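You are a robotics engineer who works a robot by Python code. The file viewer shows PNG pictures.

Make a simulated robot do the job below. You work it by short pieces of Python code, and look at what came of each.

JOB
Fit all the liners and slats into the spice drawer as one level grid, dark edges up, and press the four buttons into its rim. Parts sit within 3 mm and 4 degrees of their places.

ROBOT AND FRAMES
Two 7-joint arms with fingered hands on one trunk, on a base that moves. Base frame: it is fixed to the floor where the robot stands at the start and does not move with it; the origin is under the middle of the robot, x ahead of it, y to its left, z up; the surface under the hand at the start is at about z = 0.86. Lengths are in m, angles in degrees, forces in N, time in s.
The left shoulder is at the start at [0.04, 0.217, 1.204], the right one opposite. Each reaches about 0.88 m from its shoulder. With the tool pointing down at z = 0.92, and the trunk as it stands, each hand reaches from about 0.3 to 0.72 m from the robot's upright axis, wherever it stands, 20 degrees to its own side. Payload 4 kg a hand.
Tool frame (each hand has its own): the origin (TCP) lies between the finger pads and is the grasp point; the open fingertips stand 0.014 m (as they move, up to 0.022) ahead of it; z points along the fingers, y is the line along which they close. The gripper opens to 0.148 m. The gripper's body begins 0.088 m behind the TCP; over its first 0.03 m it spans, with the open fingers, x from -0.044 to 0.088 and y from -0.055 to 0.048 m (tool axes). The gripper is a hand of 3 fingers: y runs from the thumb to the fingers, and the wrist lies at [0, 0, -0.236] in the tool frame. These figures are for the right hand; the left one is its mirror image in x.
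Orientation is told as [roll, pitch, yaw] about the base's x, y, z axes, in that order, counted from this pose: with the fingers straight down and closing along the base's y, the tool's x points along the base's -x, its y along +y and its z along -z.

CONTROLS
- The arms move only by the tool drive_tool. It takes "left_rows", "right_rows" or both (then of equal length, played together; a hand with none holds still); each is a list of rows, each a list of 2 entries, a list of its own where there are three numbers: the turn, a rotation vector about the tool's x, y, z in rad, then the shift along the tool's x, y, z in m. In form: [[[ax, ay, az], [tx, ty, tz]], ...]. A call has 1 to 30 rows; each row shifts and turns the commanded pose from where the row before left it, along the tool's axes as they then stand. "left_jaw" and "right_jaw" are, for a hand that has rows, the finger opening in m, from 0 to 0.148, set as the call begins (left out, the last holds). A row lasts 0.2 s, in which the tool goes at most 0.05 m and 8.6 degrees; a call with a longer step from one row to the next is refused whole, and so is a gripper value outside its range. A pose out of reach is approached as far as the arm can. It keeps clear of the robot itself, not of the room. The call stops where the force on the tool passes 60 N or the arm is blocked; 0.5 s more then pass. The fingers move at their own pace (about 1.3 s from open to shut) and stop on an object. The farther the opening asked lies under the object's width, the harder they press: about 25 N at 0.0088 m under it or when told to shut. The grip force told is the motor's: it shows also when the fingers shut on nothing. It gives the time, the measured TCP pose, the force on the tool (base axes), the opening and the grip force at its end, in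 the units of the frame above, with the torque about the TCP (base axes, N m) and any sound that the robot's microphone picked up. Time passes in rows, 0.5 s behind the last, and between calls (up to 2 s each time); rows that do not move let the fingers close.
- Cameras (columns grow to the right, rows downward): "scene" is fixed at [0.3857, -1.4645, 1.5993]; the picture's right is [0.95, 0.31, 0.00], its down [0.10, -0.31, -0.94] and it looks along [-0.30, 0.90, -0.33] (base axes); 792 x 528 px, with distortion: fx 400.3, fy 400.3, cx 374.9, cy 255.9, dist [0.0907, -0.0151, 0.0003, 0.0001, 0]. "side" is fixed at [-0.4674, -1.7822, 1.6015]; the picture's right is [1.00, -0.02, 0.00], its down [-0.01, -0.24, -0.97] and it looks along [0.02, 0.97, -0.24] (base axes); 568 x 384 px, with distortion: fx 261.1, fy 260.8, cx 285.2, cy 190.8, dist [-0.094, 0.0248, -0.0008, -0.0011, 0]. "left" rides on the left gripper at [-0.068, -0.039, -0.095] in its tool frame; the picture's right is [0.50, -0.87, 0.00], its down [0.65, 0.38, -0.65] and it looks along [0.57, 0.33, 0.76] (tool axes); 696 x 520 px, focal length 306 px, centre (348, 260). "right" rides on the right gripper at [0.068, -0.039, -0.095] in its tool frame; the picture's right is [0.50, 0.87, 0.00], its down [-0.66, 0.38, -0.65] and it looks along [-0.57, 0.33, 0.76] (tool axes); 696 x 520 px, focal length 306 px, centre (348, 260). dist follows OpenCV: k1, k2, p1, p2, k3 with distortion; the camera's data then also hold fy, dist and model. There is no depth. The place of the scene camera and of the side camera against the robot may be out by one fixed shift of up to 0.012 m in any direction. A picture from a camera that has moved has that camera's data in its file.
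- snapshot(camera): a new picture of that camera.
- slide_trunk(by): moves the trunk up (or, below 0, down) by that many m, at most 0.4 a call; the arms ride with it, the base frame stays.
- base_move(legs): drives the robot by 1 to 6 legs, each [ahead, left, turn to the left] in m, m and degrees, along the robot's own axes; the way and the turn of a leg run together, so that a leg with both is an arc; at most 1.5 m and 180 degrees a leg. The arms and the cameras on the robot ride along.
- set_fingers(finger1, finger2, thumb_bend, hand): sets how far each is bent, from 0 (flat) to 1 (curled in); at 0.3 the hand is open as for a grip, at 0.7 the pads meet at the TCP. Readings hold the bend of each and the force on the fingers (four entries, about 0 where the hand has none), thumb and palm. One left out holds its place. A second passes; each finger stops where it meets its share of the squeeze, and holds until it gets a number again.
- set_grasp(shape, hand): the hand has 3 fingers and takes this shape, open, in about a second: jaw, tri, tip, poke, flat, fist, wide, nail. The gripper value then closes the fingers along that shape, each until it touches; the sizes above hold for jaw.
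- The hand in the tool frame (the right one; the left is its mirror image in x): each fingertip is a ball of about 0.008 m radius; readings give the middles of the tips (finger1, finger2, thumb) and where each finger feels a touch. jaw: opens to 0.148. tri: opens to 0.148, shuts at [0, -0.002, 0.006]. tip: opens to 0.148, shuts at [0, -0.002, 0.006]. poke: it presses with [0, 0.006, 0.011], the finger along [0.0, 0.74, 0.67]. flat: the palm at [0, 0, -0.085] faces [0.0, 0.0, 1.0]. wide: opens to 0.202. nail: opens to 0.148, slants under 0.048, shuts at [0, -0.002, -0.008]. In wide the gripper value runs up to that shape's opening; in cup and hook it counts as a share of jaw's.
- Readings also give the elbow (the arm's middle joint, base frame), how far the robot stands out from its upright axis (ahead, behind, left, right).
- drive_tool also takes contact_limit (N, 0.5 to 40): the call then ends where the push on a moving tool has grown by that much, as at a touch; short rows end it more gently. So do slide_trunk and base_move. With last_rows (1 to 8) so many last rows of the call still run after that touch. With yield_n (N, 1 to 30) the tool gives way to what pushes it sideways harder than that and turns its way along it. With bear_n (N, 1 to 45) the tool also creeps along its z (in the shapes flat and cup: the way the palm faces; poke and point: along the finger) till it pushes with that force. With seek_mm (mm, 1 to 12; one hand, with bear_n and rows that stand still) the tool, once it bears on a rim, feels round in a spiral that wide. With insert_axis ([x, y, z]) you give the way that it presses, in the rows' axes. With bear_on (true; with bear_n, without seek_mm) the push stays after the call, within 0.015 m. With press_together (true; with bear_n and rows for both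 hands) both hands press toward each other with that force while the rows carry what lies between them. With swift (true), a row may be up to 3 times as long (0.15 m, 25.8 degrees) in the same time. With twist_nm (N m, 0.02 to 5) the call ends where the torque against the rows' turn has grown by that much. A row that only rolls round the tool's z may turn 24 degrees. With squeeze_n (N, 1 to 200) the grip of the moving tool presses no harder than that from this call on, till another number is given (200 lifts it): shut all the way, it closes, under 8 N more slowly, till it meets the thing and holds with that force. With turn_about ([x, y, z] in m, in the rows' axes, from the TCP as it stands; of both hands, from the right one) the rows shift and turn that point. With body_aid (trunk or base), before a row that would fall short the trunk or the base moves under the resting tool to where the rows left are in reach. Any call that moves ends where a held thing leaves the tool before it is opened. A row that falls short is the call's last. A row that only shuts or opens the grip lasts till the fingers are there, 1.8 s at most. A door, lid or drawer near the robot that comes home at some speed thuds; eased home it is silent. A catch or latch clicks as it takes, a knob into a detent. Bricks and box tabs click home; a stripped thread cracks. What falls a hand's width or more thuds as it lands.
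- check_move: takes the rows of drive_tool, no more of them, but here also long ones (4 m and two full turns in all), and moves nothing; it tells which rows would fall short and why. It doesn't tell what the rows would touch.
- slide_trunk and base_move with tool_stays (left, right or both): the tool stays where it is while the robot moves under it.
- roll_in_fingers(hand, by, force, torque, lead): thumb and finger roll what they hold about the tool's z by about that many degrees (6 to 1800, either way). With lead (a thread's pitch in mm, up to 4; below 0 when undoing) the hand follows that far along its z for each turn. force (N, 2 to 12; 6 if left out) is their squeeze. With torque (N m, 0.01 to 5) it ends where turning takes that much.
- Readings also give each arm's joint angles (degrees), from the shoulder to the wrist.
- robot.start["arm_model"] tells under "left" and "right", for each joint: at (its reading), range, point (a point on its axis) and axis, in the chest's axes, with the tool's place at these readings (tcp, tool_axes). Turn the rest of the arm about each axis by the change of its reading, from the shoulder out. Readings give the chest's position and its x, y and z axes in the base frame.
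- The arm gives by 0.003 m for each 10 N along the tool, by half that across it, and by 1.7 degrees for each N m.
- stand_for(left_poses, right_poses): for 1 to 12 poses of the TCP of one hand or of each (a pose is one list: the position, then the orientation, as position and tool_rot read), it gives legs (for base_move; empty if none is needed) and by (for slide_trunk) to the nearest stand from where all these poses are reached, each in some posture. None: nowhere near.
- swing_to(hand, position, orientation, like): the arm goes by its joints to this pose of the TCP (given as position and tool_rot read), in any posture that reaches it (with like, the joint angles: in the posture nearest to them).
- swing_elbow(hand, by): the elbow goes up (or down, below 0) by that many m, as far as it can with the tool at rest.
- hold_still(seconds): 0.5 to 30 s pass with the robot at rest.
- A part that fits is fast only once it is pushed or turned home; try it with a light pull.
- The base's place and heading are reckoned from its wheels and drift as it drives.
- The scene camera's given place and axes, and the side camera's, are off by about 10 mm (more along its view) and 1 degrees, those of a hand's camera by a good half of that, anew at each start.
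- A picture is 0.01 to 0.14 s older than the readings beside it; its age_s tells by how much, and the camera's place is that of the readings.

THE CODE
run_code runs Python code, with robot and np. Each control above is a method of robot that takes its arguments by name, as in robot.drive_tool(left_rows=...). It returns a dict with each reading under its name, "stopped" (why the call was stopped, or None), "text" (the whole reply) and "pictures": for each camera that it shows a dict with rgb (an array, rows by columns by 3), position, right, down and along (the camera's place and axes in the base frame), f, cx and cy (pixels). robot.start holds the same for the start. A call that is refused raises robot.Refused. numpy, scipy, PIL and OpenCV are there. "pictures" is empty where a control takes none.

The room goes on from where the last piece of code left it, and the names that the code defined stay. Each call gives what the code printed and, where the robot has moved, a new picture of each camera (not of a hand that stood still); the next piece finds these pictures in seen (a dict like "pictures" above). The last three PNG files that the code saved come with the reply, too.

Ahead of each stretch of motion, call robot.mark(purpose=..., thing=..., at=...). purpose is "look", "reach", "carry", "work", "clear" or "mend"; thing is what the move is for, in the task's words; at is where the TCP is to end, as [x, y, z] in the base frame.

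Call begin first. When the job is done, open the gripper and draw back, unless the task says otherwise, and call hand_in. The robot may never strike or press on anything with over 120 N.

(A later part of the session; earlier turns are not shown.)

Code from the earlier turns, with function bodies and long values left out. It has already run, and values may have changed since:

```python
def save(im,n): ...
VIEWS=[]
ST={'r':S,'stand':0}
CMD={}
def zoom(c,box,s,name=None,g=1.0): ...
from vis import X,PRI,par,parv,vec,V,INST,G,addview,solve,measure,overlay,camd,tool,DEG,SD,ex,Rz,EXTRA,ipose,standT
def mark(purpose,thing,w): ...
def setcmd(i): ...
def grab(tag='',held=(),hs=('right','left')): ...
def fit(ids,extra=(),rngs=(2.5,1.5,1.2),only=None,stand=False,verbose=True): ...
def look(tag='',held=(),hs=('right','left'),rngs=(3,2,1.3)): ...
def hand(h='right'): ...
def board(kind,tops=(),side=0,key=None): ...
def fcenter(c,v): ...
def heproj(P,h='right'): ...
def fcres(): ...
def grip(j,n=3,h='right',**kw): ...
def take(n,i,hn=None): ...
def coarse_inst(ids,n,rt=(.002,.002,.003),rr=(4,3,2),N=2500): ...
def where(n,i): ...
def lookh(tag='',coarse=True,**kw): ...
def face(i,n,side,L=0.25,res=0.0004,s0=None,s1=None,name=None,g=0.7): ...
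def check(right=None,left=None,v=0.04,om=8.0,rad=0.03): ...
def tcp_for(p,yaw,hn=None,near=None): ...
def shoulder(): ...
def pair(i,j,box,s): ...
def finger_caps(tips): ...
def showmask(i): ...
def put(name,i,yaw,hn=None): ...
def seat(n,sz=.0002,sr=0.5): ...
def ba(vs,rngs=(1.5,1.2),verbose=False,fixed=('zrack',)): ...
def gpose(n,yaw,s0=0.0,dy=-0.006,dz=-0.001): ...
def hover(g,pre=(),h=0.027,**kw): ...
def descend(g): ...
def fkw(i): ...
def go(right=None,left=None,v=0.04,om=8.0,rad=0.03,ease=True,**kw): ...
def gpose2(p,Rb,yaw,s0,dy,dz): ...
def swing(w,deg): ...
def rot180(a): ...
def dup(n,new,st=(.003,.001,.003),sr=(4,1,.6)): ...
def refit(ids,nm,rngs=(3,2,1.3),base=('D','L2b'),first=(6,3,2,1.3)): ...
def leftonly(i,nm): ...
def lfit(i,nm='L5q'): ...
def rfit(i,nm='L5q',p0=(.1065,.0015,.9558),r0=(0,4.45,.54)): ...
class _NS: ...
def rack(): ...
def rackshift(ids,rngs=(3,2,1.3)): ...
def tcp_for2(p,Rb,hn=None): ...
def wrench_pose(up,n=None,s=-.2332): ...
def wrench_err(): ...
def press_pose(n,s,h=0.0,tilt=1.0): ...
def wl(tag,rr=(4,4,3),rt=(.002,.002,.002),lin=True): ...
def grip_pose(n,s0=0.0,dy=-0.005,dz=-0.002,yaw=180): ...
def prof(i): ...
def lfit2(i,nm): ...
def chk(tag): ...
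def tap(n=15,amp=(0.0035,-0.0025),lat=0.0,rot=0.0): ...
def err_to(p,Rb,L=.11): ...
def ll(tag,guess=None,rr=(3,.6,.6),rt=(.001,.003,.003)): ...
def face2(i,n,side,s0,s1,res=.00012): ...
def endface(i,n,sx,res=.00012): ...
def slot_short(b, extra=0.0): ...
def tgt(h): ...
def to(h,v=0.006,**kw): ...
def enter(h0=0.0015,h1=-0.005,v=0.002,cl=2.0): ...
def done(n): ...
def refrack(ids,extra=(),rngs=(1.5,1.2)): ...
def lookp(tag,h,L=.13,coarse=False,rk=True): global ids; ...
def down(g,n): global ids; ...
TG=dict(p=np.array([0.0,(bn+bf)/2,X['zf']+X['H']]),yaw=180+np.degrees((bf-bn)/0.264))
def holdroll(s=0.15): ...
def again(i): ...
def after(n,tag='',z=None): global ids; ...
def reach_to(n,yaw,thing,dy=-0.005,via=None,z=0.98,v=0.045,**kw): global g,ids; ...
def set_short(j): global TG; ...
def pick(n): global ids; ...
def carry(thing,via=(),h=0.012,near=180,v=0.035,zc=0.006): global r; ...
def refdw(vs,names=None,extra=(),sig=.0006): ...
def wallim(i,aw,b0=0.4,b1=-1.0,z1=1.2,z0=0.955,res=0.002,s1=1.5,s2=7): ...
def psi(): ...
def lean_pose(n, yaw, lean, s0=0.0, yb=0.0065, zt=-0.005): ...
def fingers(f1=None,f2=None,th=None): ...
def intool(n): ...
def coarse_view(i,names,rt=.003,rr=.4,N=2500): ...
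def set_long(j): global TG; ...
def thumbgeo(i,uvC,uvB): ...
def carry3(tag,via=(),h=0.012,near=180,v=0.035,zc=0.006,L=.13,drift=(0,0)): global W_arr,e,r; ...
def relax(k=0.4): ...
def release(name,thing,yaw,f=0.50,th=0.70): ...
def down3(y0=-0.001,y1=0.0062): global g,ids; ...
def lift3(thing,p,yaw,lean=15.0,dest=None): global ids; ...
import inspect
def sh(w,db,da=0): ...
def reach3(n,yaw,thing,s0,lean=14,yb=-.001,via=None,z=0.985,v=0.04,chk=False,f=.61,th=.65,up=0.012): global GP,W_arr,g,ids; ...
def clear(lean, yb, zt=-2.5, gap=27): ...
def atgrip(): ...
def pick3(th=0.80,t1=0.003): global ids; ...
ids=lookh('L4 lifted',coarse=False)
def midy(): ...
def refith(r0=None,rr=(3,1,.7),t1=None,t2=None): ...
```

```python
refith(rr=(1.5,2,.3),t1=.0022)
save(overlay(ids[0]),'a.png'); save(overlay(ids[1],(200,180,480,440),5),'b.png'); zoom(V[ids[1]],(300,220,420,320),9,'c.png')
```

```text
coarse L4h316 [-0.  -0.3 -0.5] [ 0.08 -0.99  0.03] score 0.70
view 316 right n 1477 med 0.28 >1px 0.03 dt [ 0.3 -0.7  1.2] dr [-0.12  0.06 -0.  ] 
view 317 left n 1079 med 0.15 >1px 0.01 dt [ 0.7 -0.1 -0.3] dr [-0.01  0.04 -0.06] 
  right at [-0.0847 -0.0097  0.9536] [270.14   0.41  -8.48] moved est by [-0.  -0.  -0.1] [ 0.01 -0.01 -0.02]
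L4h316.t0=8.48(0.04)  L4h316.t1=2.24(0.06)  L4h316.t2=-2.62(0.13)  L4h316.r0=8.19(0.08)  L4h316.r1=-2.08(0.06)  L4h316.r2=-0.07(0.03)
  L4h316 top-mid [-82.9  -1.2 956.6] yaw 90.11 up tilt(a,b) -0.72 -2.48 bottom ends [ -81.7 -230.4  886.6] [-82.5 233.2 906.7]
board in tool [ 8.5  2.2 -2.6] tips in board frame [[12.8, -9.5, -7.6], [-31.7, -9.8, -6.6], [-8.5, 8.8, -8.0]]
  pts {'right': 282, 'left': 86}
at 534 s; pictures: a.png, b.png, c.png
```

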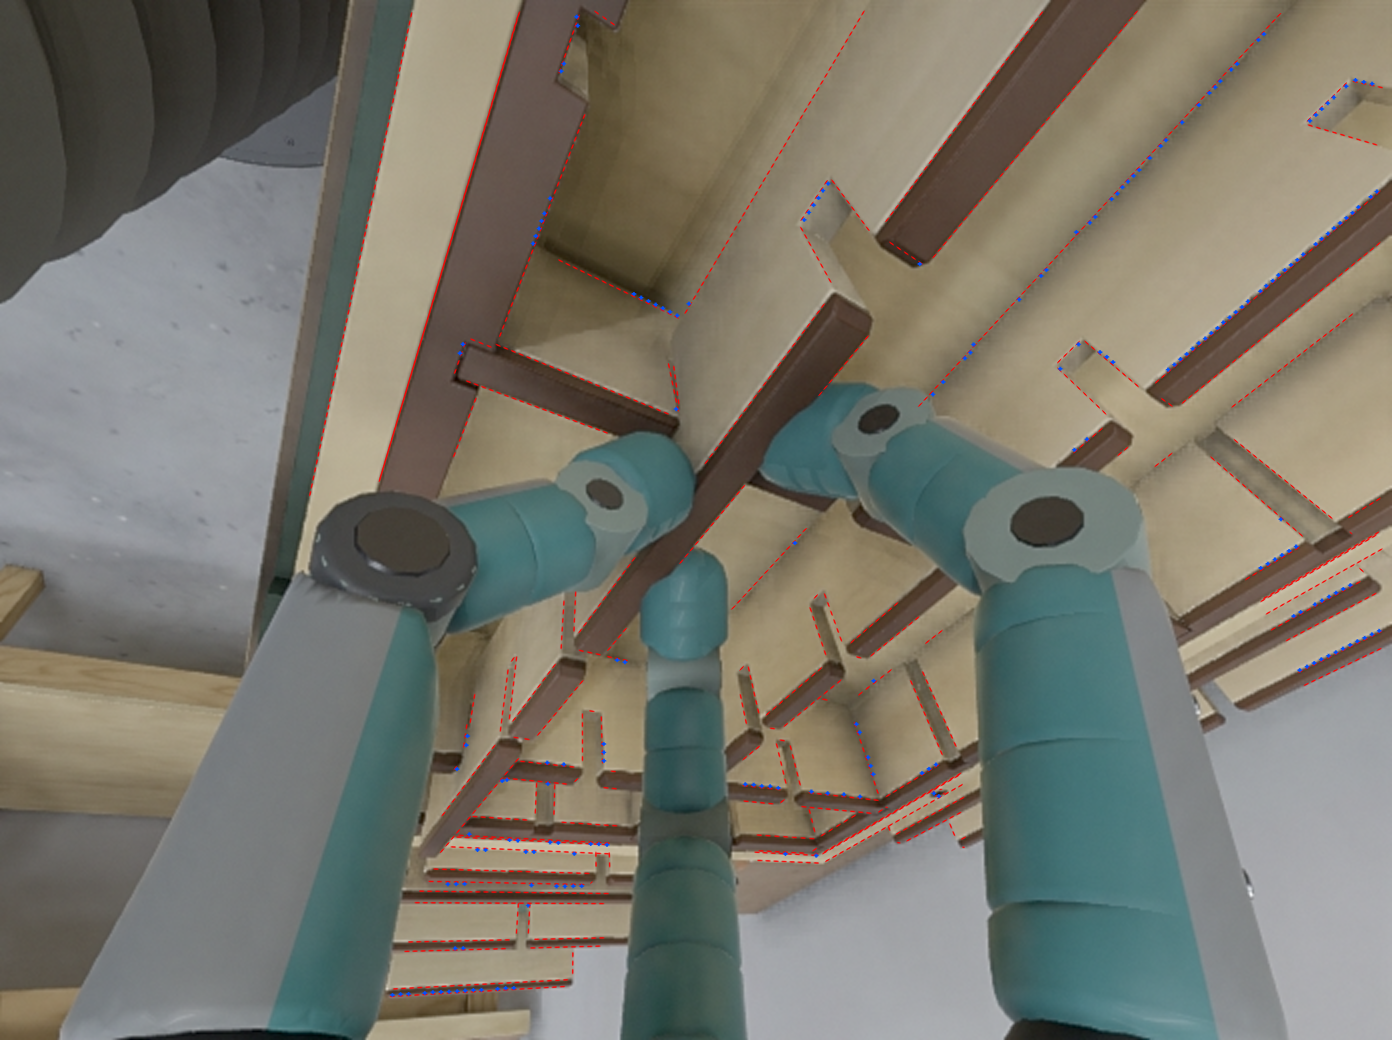

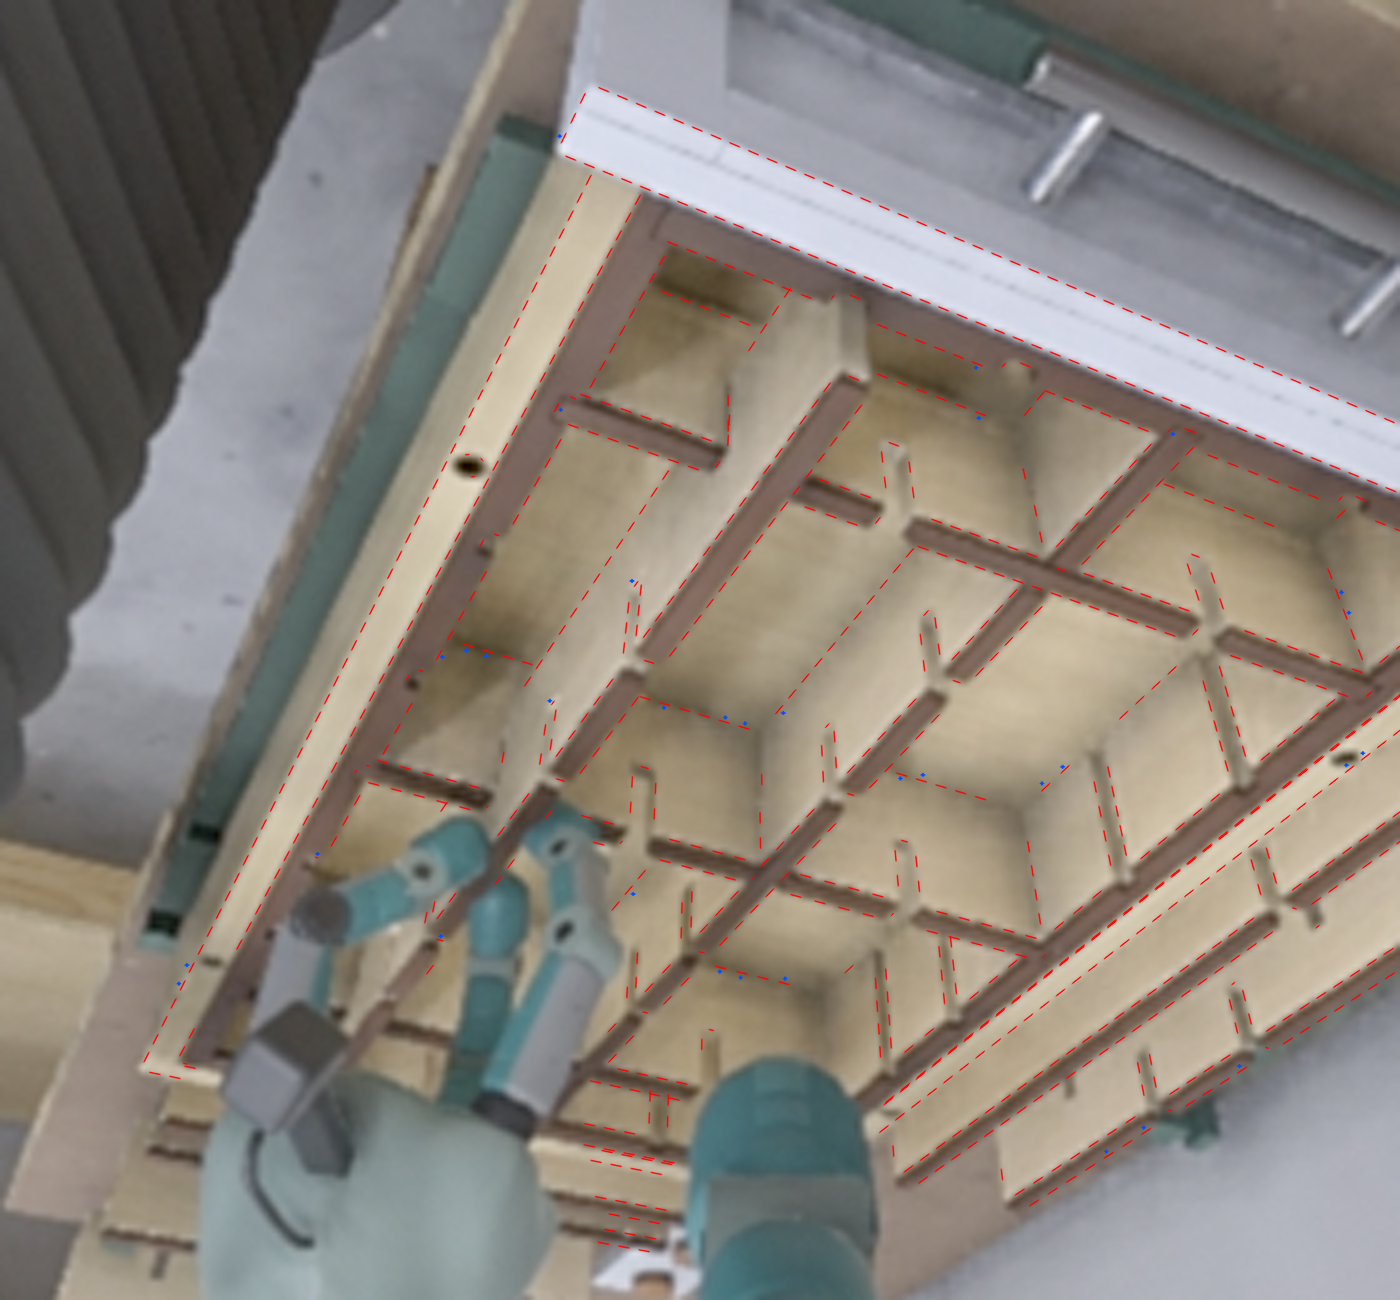

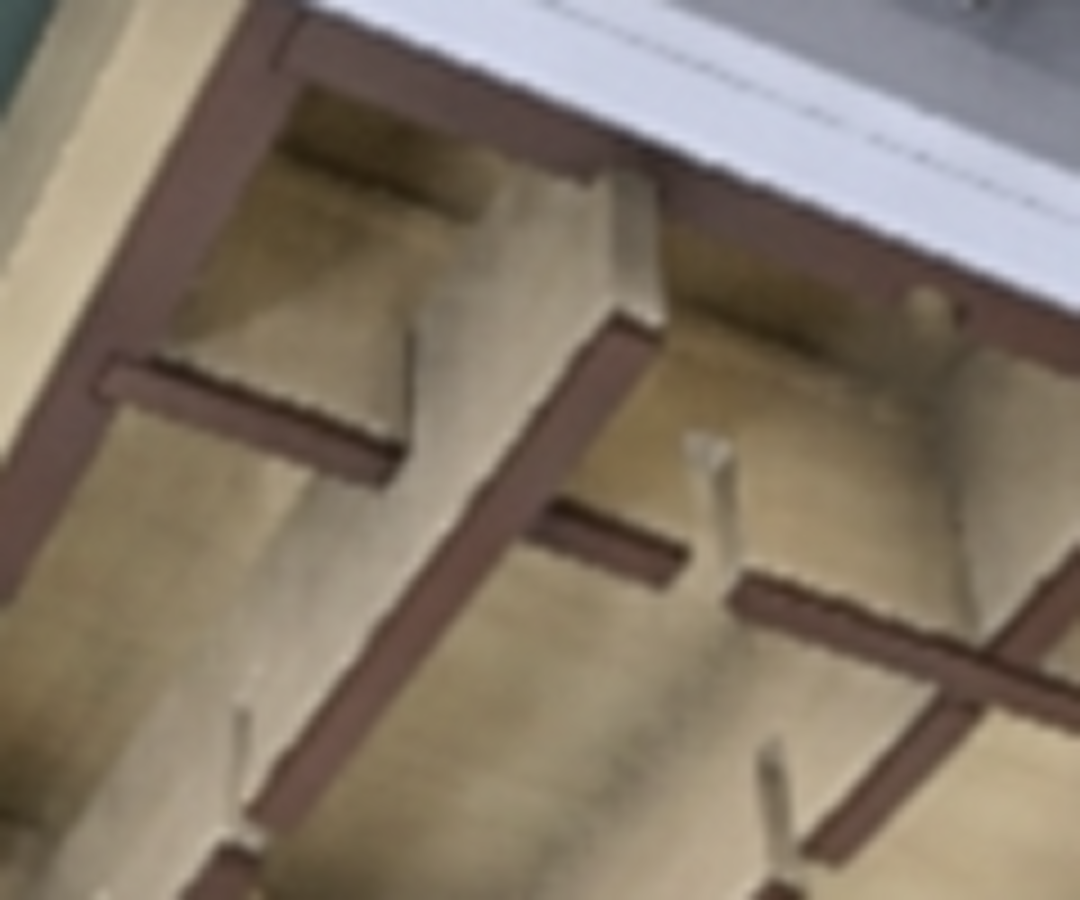

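```python
refdw([310,311,312,313,314,315,316,317],names=['s2b','s4b','s6b','L6b','s3b','s7b'],extra=[ST['held']],sig=.0006)
for n in ['s2b','s4b','s6b']:
    p,R=ipose(n,ids[0]); print(n,((p+R@[.082,0,-.03])*1e3).round(2),((p+R@[.082,0,0])*1e3).round(2))
where(ST['held'],ids[0]); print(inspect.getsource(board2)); print({k:round(X[k]*1e3,2) for k in X if not '.' in k})
```

```text
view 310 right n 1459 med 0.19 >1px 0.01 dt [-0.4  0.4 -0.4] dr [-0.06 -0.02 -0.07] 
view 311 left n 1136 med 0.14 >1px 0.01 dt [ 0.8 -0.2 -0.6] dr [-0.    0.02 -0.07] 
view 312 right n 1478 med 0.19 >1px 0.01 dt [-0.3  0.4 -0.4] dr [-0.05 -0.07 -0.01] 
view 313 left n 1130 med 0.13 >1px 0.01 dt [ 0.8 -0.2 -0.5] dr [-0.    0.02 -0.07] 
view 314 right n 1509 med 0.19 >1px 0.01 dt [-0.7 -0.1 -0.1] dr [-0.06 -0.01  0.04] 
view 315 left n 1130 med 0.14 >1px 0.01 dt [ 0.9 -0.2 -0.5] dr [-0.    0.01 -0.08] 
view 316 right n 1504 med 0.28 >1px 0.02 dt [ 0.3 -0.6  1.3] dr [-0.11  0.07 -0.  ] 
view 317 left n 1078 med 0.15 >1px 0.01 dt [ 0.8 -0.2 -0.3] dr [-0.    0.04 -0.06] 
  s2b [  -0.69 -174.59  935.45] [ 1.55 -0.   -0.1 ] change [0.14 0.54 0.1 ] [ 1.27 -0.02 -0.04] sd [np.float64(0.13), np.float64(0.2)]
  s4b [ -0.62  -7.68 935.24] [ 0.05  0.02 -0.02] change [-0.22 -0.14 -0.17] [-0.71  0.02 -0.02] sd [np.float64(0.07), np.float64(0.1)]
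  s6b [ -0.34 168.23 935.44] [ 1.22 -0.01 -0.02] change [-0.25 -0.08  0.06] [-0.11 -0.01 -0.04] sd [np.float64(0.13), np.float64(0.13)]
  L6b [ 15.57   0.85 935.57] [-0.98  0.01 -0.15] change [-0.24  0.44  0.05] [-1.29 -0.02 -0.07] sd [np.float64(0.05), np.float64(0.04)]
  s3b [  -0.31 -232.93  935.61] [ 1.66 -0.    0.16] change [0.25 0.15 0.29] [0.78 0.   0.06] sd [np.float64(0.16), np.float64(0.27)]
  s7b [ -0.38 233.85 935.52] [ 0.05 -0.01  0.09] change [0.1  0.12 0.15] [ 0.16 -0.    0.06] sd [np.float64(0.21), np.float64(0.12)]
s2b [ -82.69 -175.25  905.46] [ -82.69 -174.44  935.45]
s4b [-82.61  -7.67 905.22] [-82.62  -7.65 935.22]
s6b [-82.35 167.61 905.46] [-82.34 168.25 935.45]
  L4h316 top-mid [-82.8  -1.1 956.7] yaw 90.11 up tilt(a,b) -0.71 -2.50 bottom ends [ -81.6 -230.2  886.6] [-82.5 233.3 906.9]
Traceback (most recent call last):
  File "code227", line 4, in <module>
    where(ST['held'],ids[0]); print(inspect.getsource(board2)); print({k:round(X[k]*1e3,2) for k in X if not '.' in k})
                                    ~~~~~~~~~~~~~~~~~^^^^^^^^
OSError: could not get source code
at 534 s; pictures: none, as the robot has not moved
```

```python
mark('carry','long slat',CMD['right'][:3])
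TG['p'][1]=-0.0004; TG['p'][0]=-.0826
r=go(right=[tcp_for(tgt(-.033),TG['yaw'])],v=.004,om=.6,contact_limit=5,still=1)
hn=again(len(VIEWS)); ids=look('L4 levelled',held=[hn]); refith(rr=(1.5,2,.3),t1=.0022); ST['ids']=ids; e=err_to(tgt(-.033),Rz(TG['yaw']*DEG),L=.23); hand()
save(overlay(ids[1],(200,180,480,440),5),'b.png')
```

```text
t=536.1 right cmd [-0.0844 -0.009   0.9603] [270.21  -2.07  -7.75] err [-0.3  1.8 -2.4  0.2 -0.1  0. ] F [ 0.1 -0.  -1.3] T [0.01 0.01 0.01] w 0.0133 g 14.0 q [  92   35  -99  141 -135  111  -81]
   ['stops so far: 1, the hardest at 65 N']
view 318 right n 1194 med 0.32 >1px 0.03 dt [0.4 1.1 0.9] dr [ 0.01  0.01 -0.03] 
view 319 left n 996 med 0.13 >1px 0.02 dt [ 0.8 -0.3 -0.5] dr [-0.    0.01 -0.07] 
  right at [-0.0845 -0.0073  0.9592] [270.23  -2.19  -7.77] moved est by [-0.   1.7 -1.1] [ 0.02 -0.12 -0.02]
  left at [-0.1695  0.3612  1.1301] [145.97  -0.2   -0.21] moved est by [ 0.   0.6 -0.4] [-0.   -0.02 -0.02]
  coarse L4h318 [ 0.3 -0.1 -0.6] [-0.34  0.78  0.01] score 0.69
view 318 right n 1471 med 0.26 >1px 0.01 dt [0.4 1.1 0.9] dr [ 0.01  0.   -0.03] 
view 319 left n 1071 med 0.14 >1px 0.01 dt [ 0.8 -0.3 -0.5] dr [-0.    0.01 -0.07] 
  right at [-0.0844 -0.0073  0.9592] [270.22  -2.19  -7.78] moved est by [ 0.  0. -0.] [-0.01  0.   -0.01]
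L4h318.t0=8.82(0.04)  L4h318.t1=2.00(0.05)  L4h318.t2=-2.33(0.12)  L4h318.r0=7.80(0.07)  L4h318.r1=-1.32(0.05)  L4h318.r2=0.01(0.02)
  L4h318 top-mid [-82.8   1.6 961.4] yaw 90.02 up tilt(a,b) -0.41 0.89 bottom ends [ -82.3 -231.3  905.1] [-82.4 232.7 897.8]
board in tool [ 8.8  2.  -2.3] tips in board frame [[12.5, -9.6, -7.1], [-32.0, -10.0, -6.8], [-8.7, 8.6, -7.7]]
  pts {'right': 288, 'left': 85}
  err top-mid [-0.2  2.  -1.5] bottom -s [0.4 1.1 2.1] +s [ 0.1  1.1 -5.1] rot [-0.89 -0.41  0.03]
  tips [[21.5, 10.7, 5.7], [-23.0, 10.9, 6.4], [0.3, -7.6, 4.4]] ff [7.0, 6.7, 0.0, 0.1, 13.5, 0.1] w 0.0133 g 14.0 [('right_touch', [[0.0219, 0.0056, 0.0046], [-0.0217, 0.0058, 0.0059], [0.0, -0.0021, 0.0046]])]
at 536 s; pictures: scene, right, side, b.png
```

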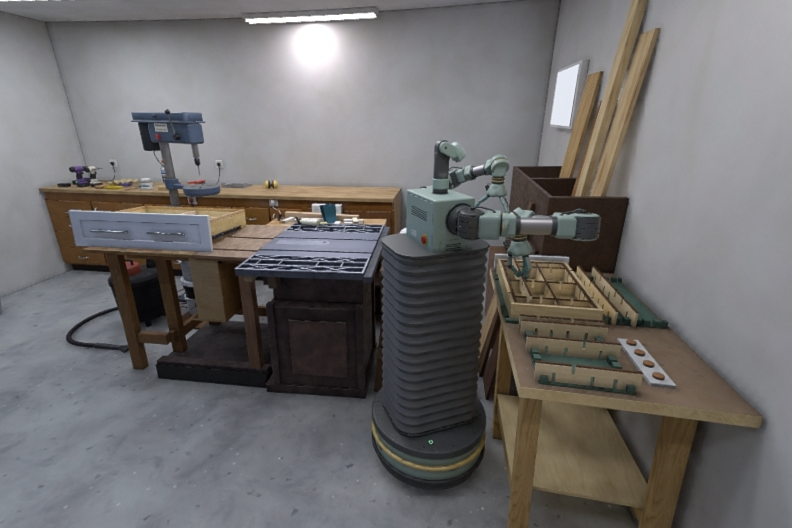

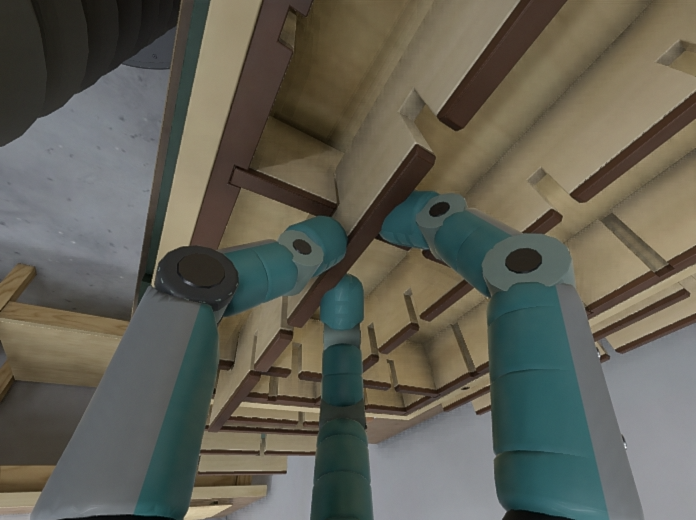

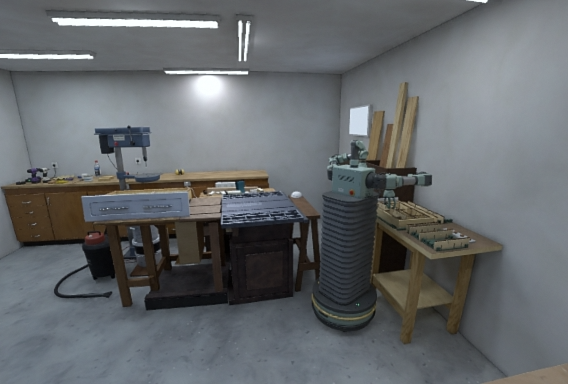

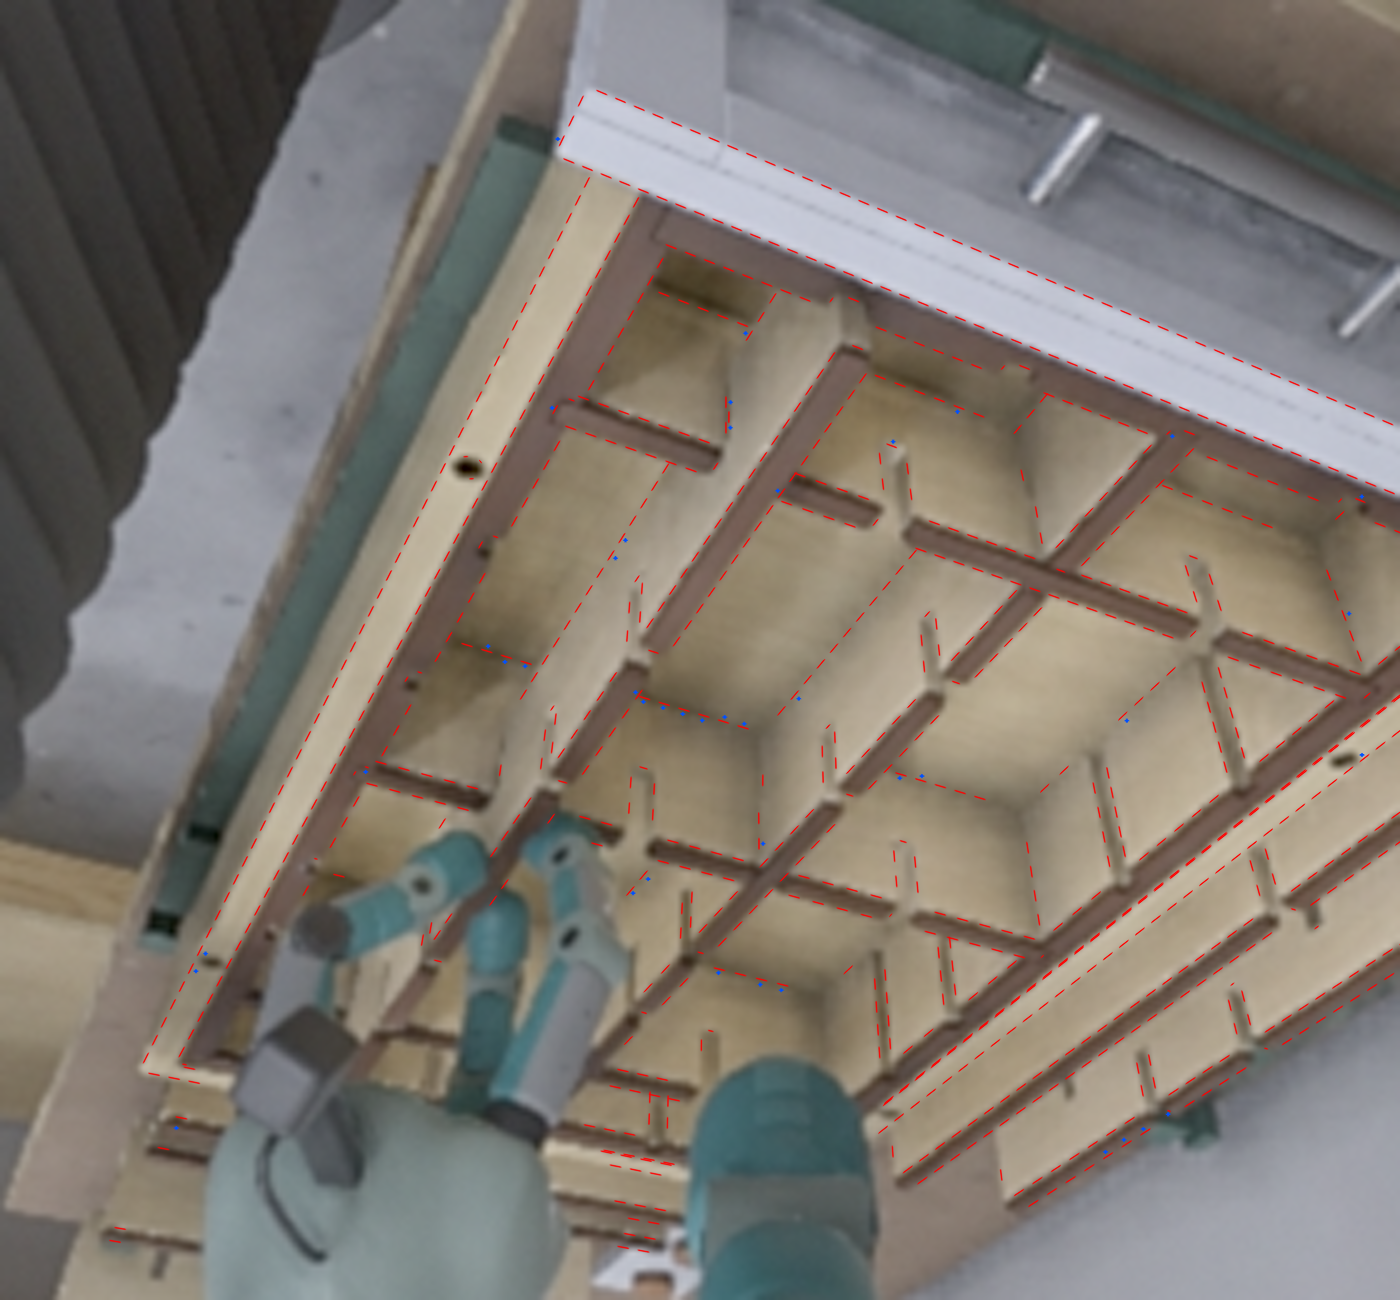

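```python
TG['p'][1]=0.0002
r=go(right=[tcp_for(tgt(-.0415),TG['yaw'])],v=.003,om=.4,contact_limit=4,still=1)
def look3(tag,h,L=.13,**kw):
    global ids
    hn=again(len(VIEWS)); ids=look(tag,held=[hn]); kw.setdefault('rr',(2,1.5,.4)); refith(**kw); ST['ids']=ids; e=err_to(tgt(h),Rz(TG['yaw']*DEG),L=L); hand(); return e
e=look3('L4 low',-.0415,L=.23)
```

```text
t=537.6 right cmd [-0.0843 -0.0087  0.9521] [270.14  -1.31  -7.37] err [-0.2 -0.7  0.8  0.1  0.  -0.1] F [ 0.2  0.8 -1.4] T [ 0.03  0.01 -0.02] w 0.0133 g 13.2 q [  91   36  -99  142 -137  110  -81]
   ['stops so far: 1, the hardest at 65 N']
view 320 right n 1188 med 0.32 >1px 0.03 dt [-0.   0.7  0.5] dr [ 0.05  0.02 -0.14] 
view 321 left n 993 med 0.13 >1px 0.02 dt [ 0.8 -0.3 -0.6] dr [-0.   -0.   -0.08] 
  right at [-0.0846 -0.0084  0.952 ] [270.17  -1.39  -7.56] moved est by [-0.3  0.3 -0.1] [ 0.03 -0.08 -0.2 ]
  left at [-0.1695  0.3611  1.13  ] [145.97  -0.21  -0.22] moved est by [ 0.  -0.1 -0.1] [-0.01 -0.   -0.01]
  coarse L4h320 [ 0.4 -0.5 -0. ] [ 1.11 -0.01  0.01] score 0.66
view 320 right n 1429 med 0.27 >1px 0.02 dt [-0.   0.7  0.5] dr [ 0.06  0.02 -0.15] 
view 321 left n 1059 med 0.14 >1px 0.01 dt [ 0.8 -0.2 -0.6] dr [-0.   -0.   -0.08] 
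  right at [-0.0846 -0.0084  0.952 ] [270.16  -1.39  -7.57] moved est by [0. 0. 0.] [-0.    0.   -0.01]
L4h320.t0=8.95(0.05)  L4h320.t1=1.97(0.06)  L4h320.t2=-2.34(0.13)  L4h320.r0=7.61(0.13)  L4h320.r1=-1.48(0.06)  L4h320.r2=0.05(0.03)
  L4h320 top-mid [-83.    0.6 954.4] yaw 90.06 up tilt(a,b) -0.39 -0.07 bottom ends [ -82.3 -231.3  894.1] [-82.8 232.7 894.6]
board in tool [ 9.   2.  -2.3] tips in board frame [[12.4, -9.7, -7.2], [-32.1, -10.0, -6.7], [-8.9, 8.6, -7.7]]
  pts {'right': 251, 'left': 78}
  err top-mid [-0.4  0.4 -0.1] bottom -s [ 0.3  0.5 -0.4] +s [-0.3  0.5  0.2] rot [ 0.07 -0.39  0.07]
  tips [[21.5, 10.7, 5.7], [-23.0, 10.9, 6.4], [0.3, -7.6, 4.4]] ff [7.0, 6.6, 0.0, 0.1, 13.5, 0.1] w 0.0133 g 13.2 [('right_touch', [[0.0215, 0.0062, 0.0053], [-0.0226, 0.006, 0.0056], [-0.0008, -0.0017, 0.0043]])]
at 538 s; pictures: scene, right, side
```

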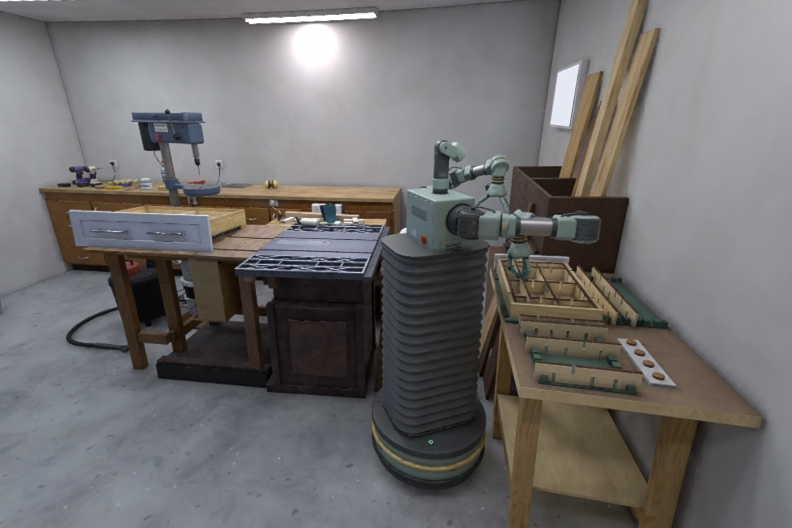

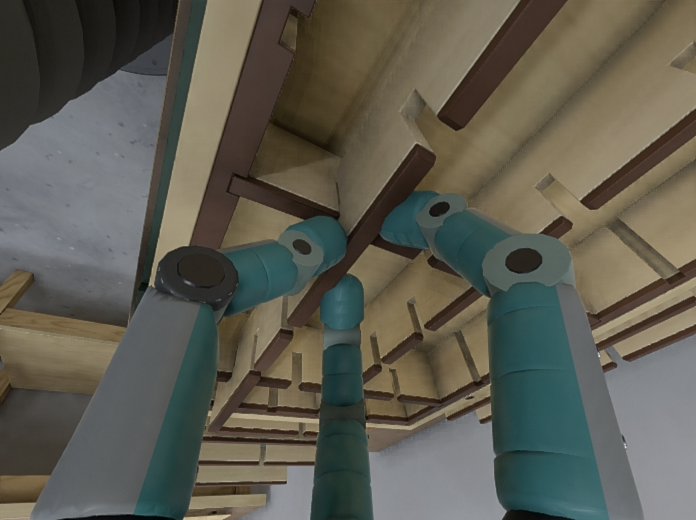

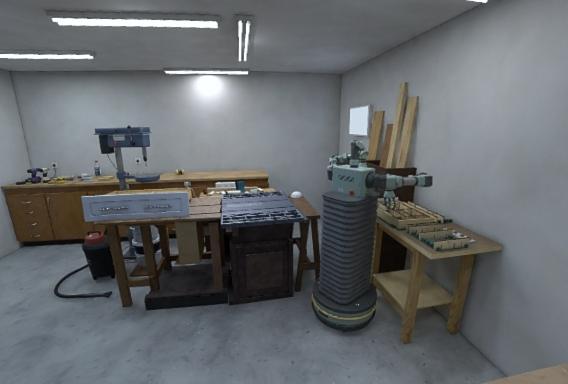

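```python
release('L4b','long slat',90,f=.60,th=.65)
```

```text
t=538.6 None bend [0.6, 0.6, 0.64] fingers F [-0.1  0.8  0.5] T [-0.03  0.02  0.02]
  tips [[24.1, 13.1, 6.2], [-23.0, 12.4, 7.5], [-0.1, -16.5, 5.2]] ff [0.1, 0.1, 0.0, 0.0, 0.0, 0.1] w 0.0236 g 0.1 []
[]
view 322 right n 1263 med 0.34 >1px 0.03 dt [-0.   0.6  0.6] dr [ 0.05  0.03 -0.14] 
view 323 left n 988 med 0.14 >1px 0.02 dt [ 0.7 -0.3 -0.6] dr [ 0.   -0.01 -0.07] 
  right at [-0.0846 -0.0087  0.9522] [270.14  -1.44  -7.53] moved est by [ 0.1 -0.3  0.2] [-0.02 -0.06  0.03]
  left at [-0.1695  0.3611  1.13  ] [145.97  -0.2   -0.22] moved est by [-0.  -0.1  0. ] [ 0.    0.01 -0.  ]
view 322 right n 1515 med 0.28 >1px 0.01 dt [-0.   0.6  0.6] dr [ 0.05  0.03 -0.14] 
view 323 left n 1047 med 0.14 >1px 0.01 dt [ 0.8 -0.3 -0.6] dr [ 0.   -0.01 -0.08] 
  L4b top-mid [-82.1   0.7 935.8] yaw 90.00 up tilt(a,b) -0.30 -0.05 bottom ends [ -81.8 -231.2  875.6] [-81.8 232.8 876. ]
  pts {'right': 265, 'left': 72}
at 539 s; pictures: scene, right, side, a.png, b.png
```

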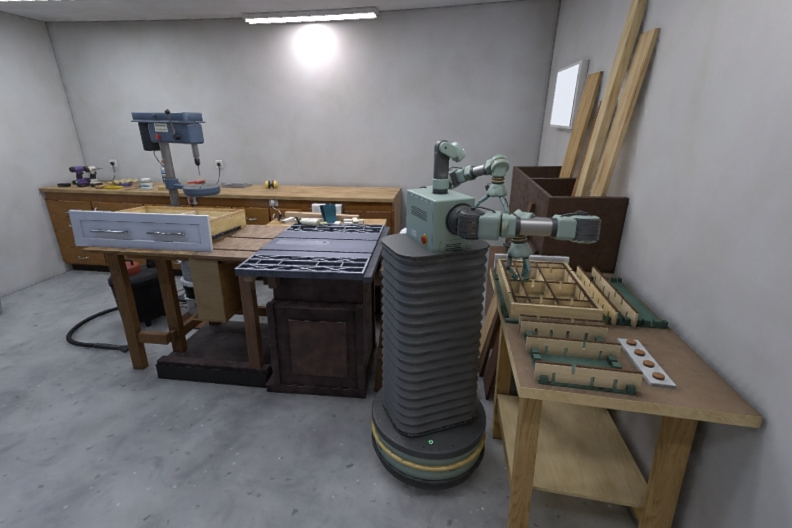

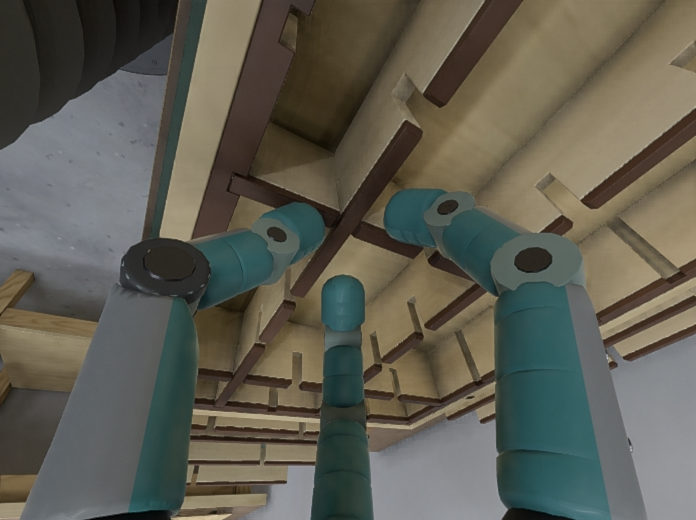

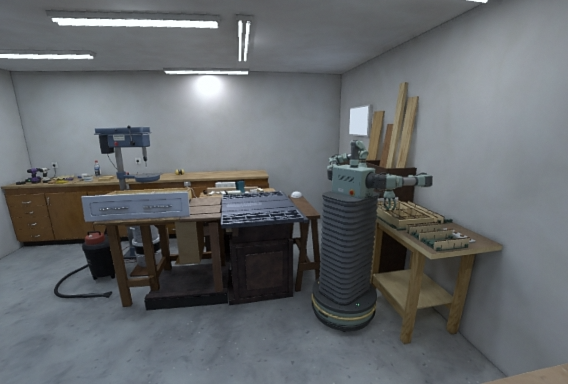

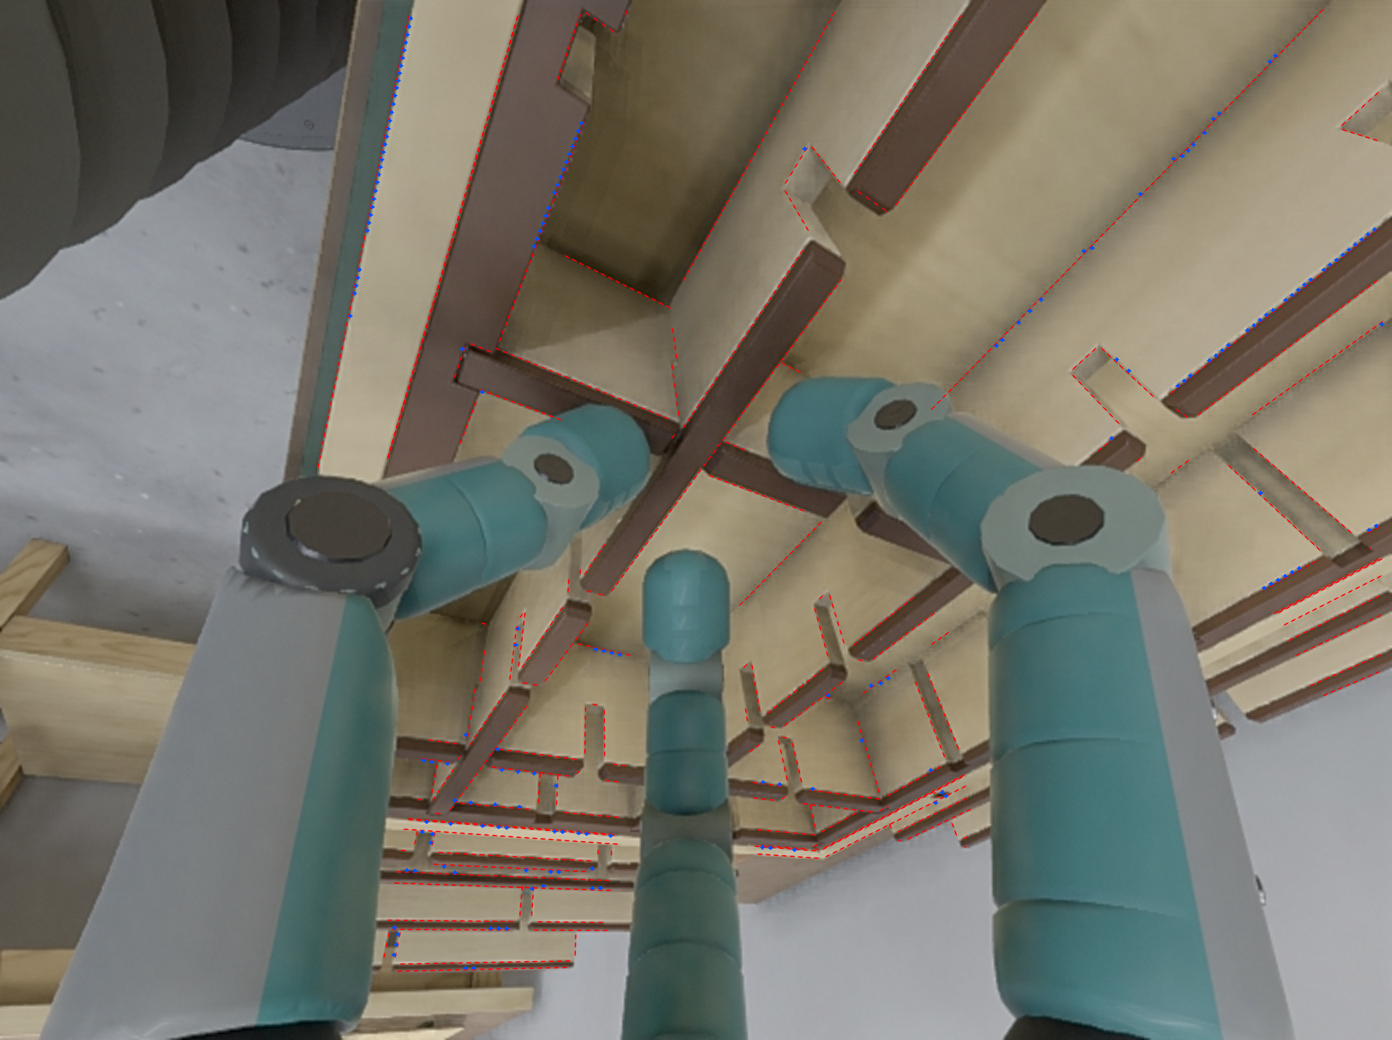

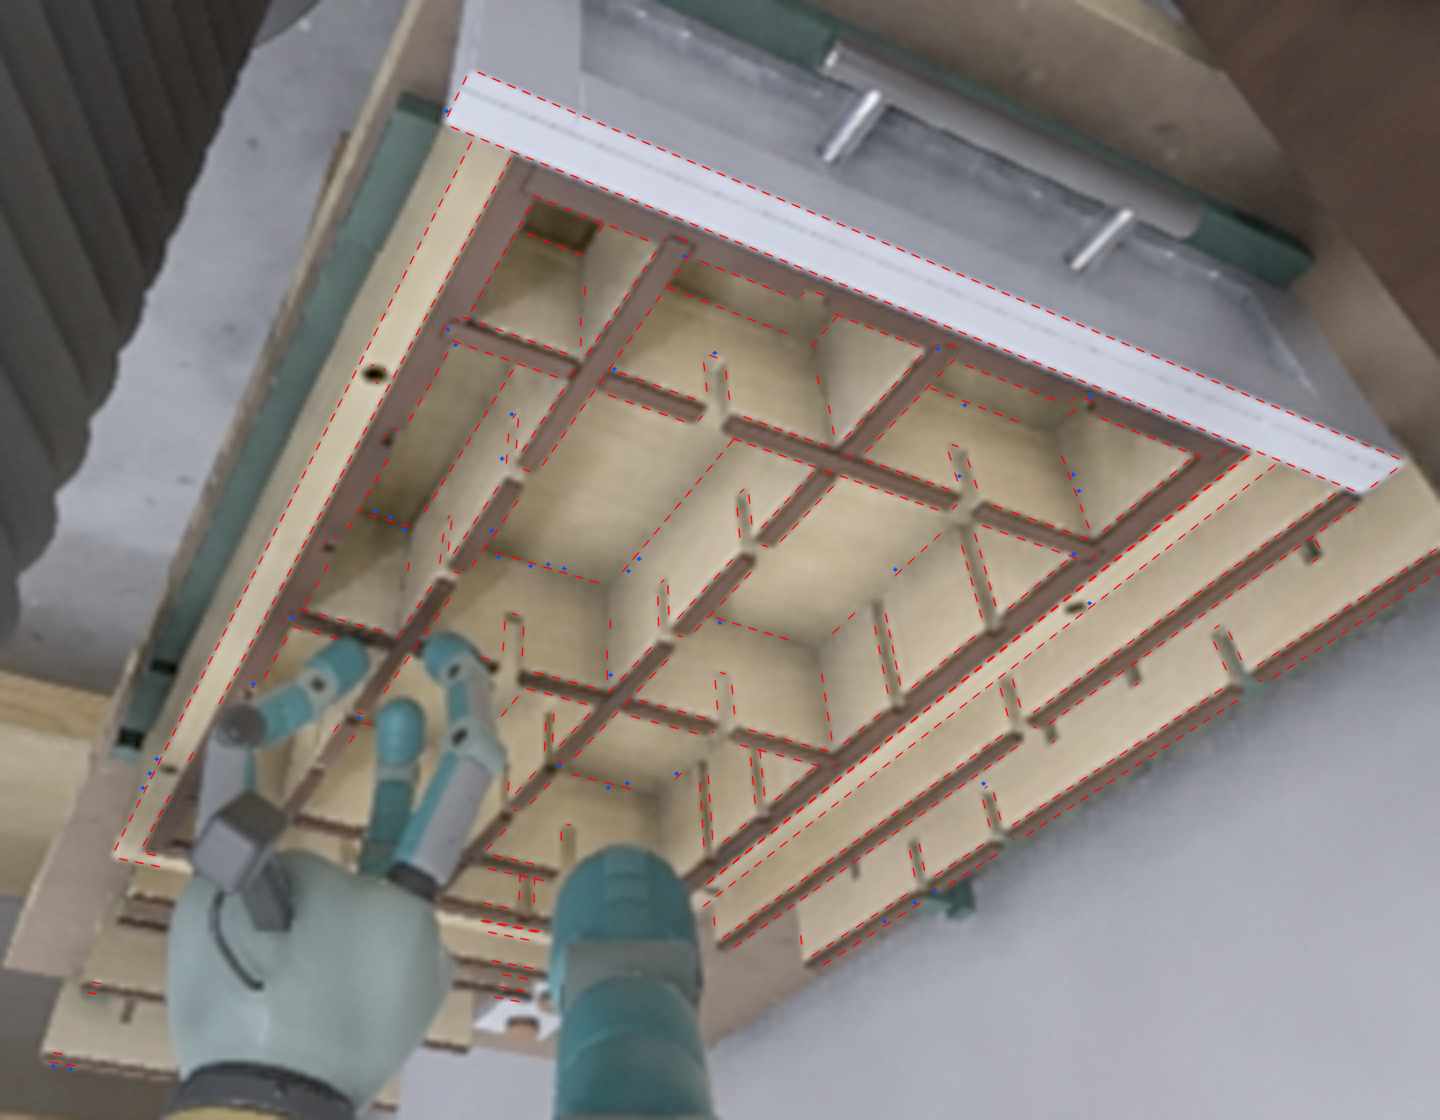

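```python
done('L4b')
ok=reach3('r9',180,'short slat',-.008,lean=5,z=.98,v=.04,f=.605,th=.645)
save(overlay(ids[0]),'a.png')
```

```text
view 322 right n 1517 med 0.28 >1px 0.01 dt [-0.   0.6  0.6] dr [ 0.05  0.02 -0.14] 
view 323 left n 1046 med 0.14 >1px 0.01 dt [ 0.8 -0.3 -0.7] dr [ 0.   -0.01 -0.08] 
  L4b top-mid [-82.    0.7 935.6] yaw 89.97 up tilt(a,b) -0.28 -0.01 bottom ends [ -81.8 -231.3  875.6] [-81.6 232.7 875.7]
right hand would fall short: row 4, 5 (row 4: joint 4 at its end (1 is at the shoulder); short by 0.029 m and 8.0 degrees; another posture of the arm reaches the last pose; with body_aid the robot looks for a place from which the rows are in reach)
at 539 s; pictures: scene, side, a.png
```

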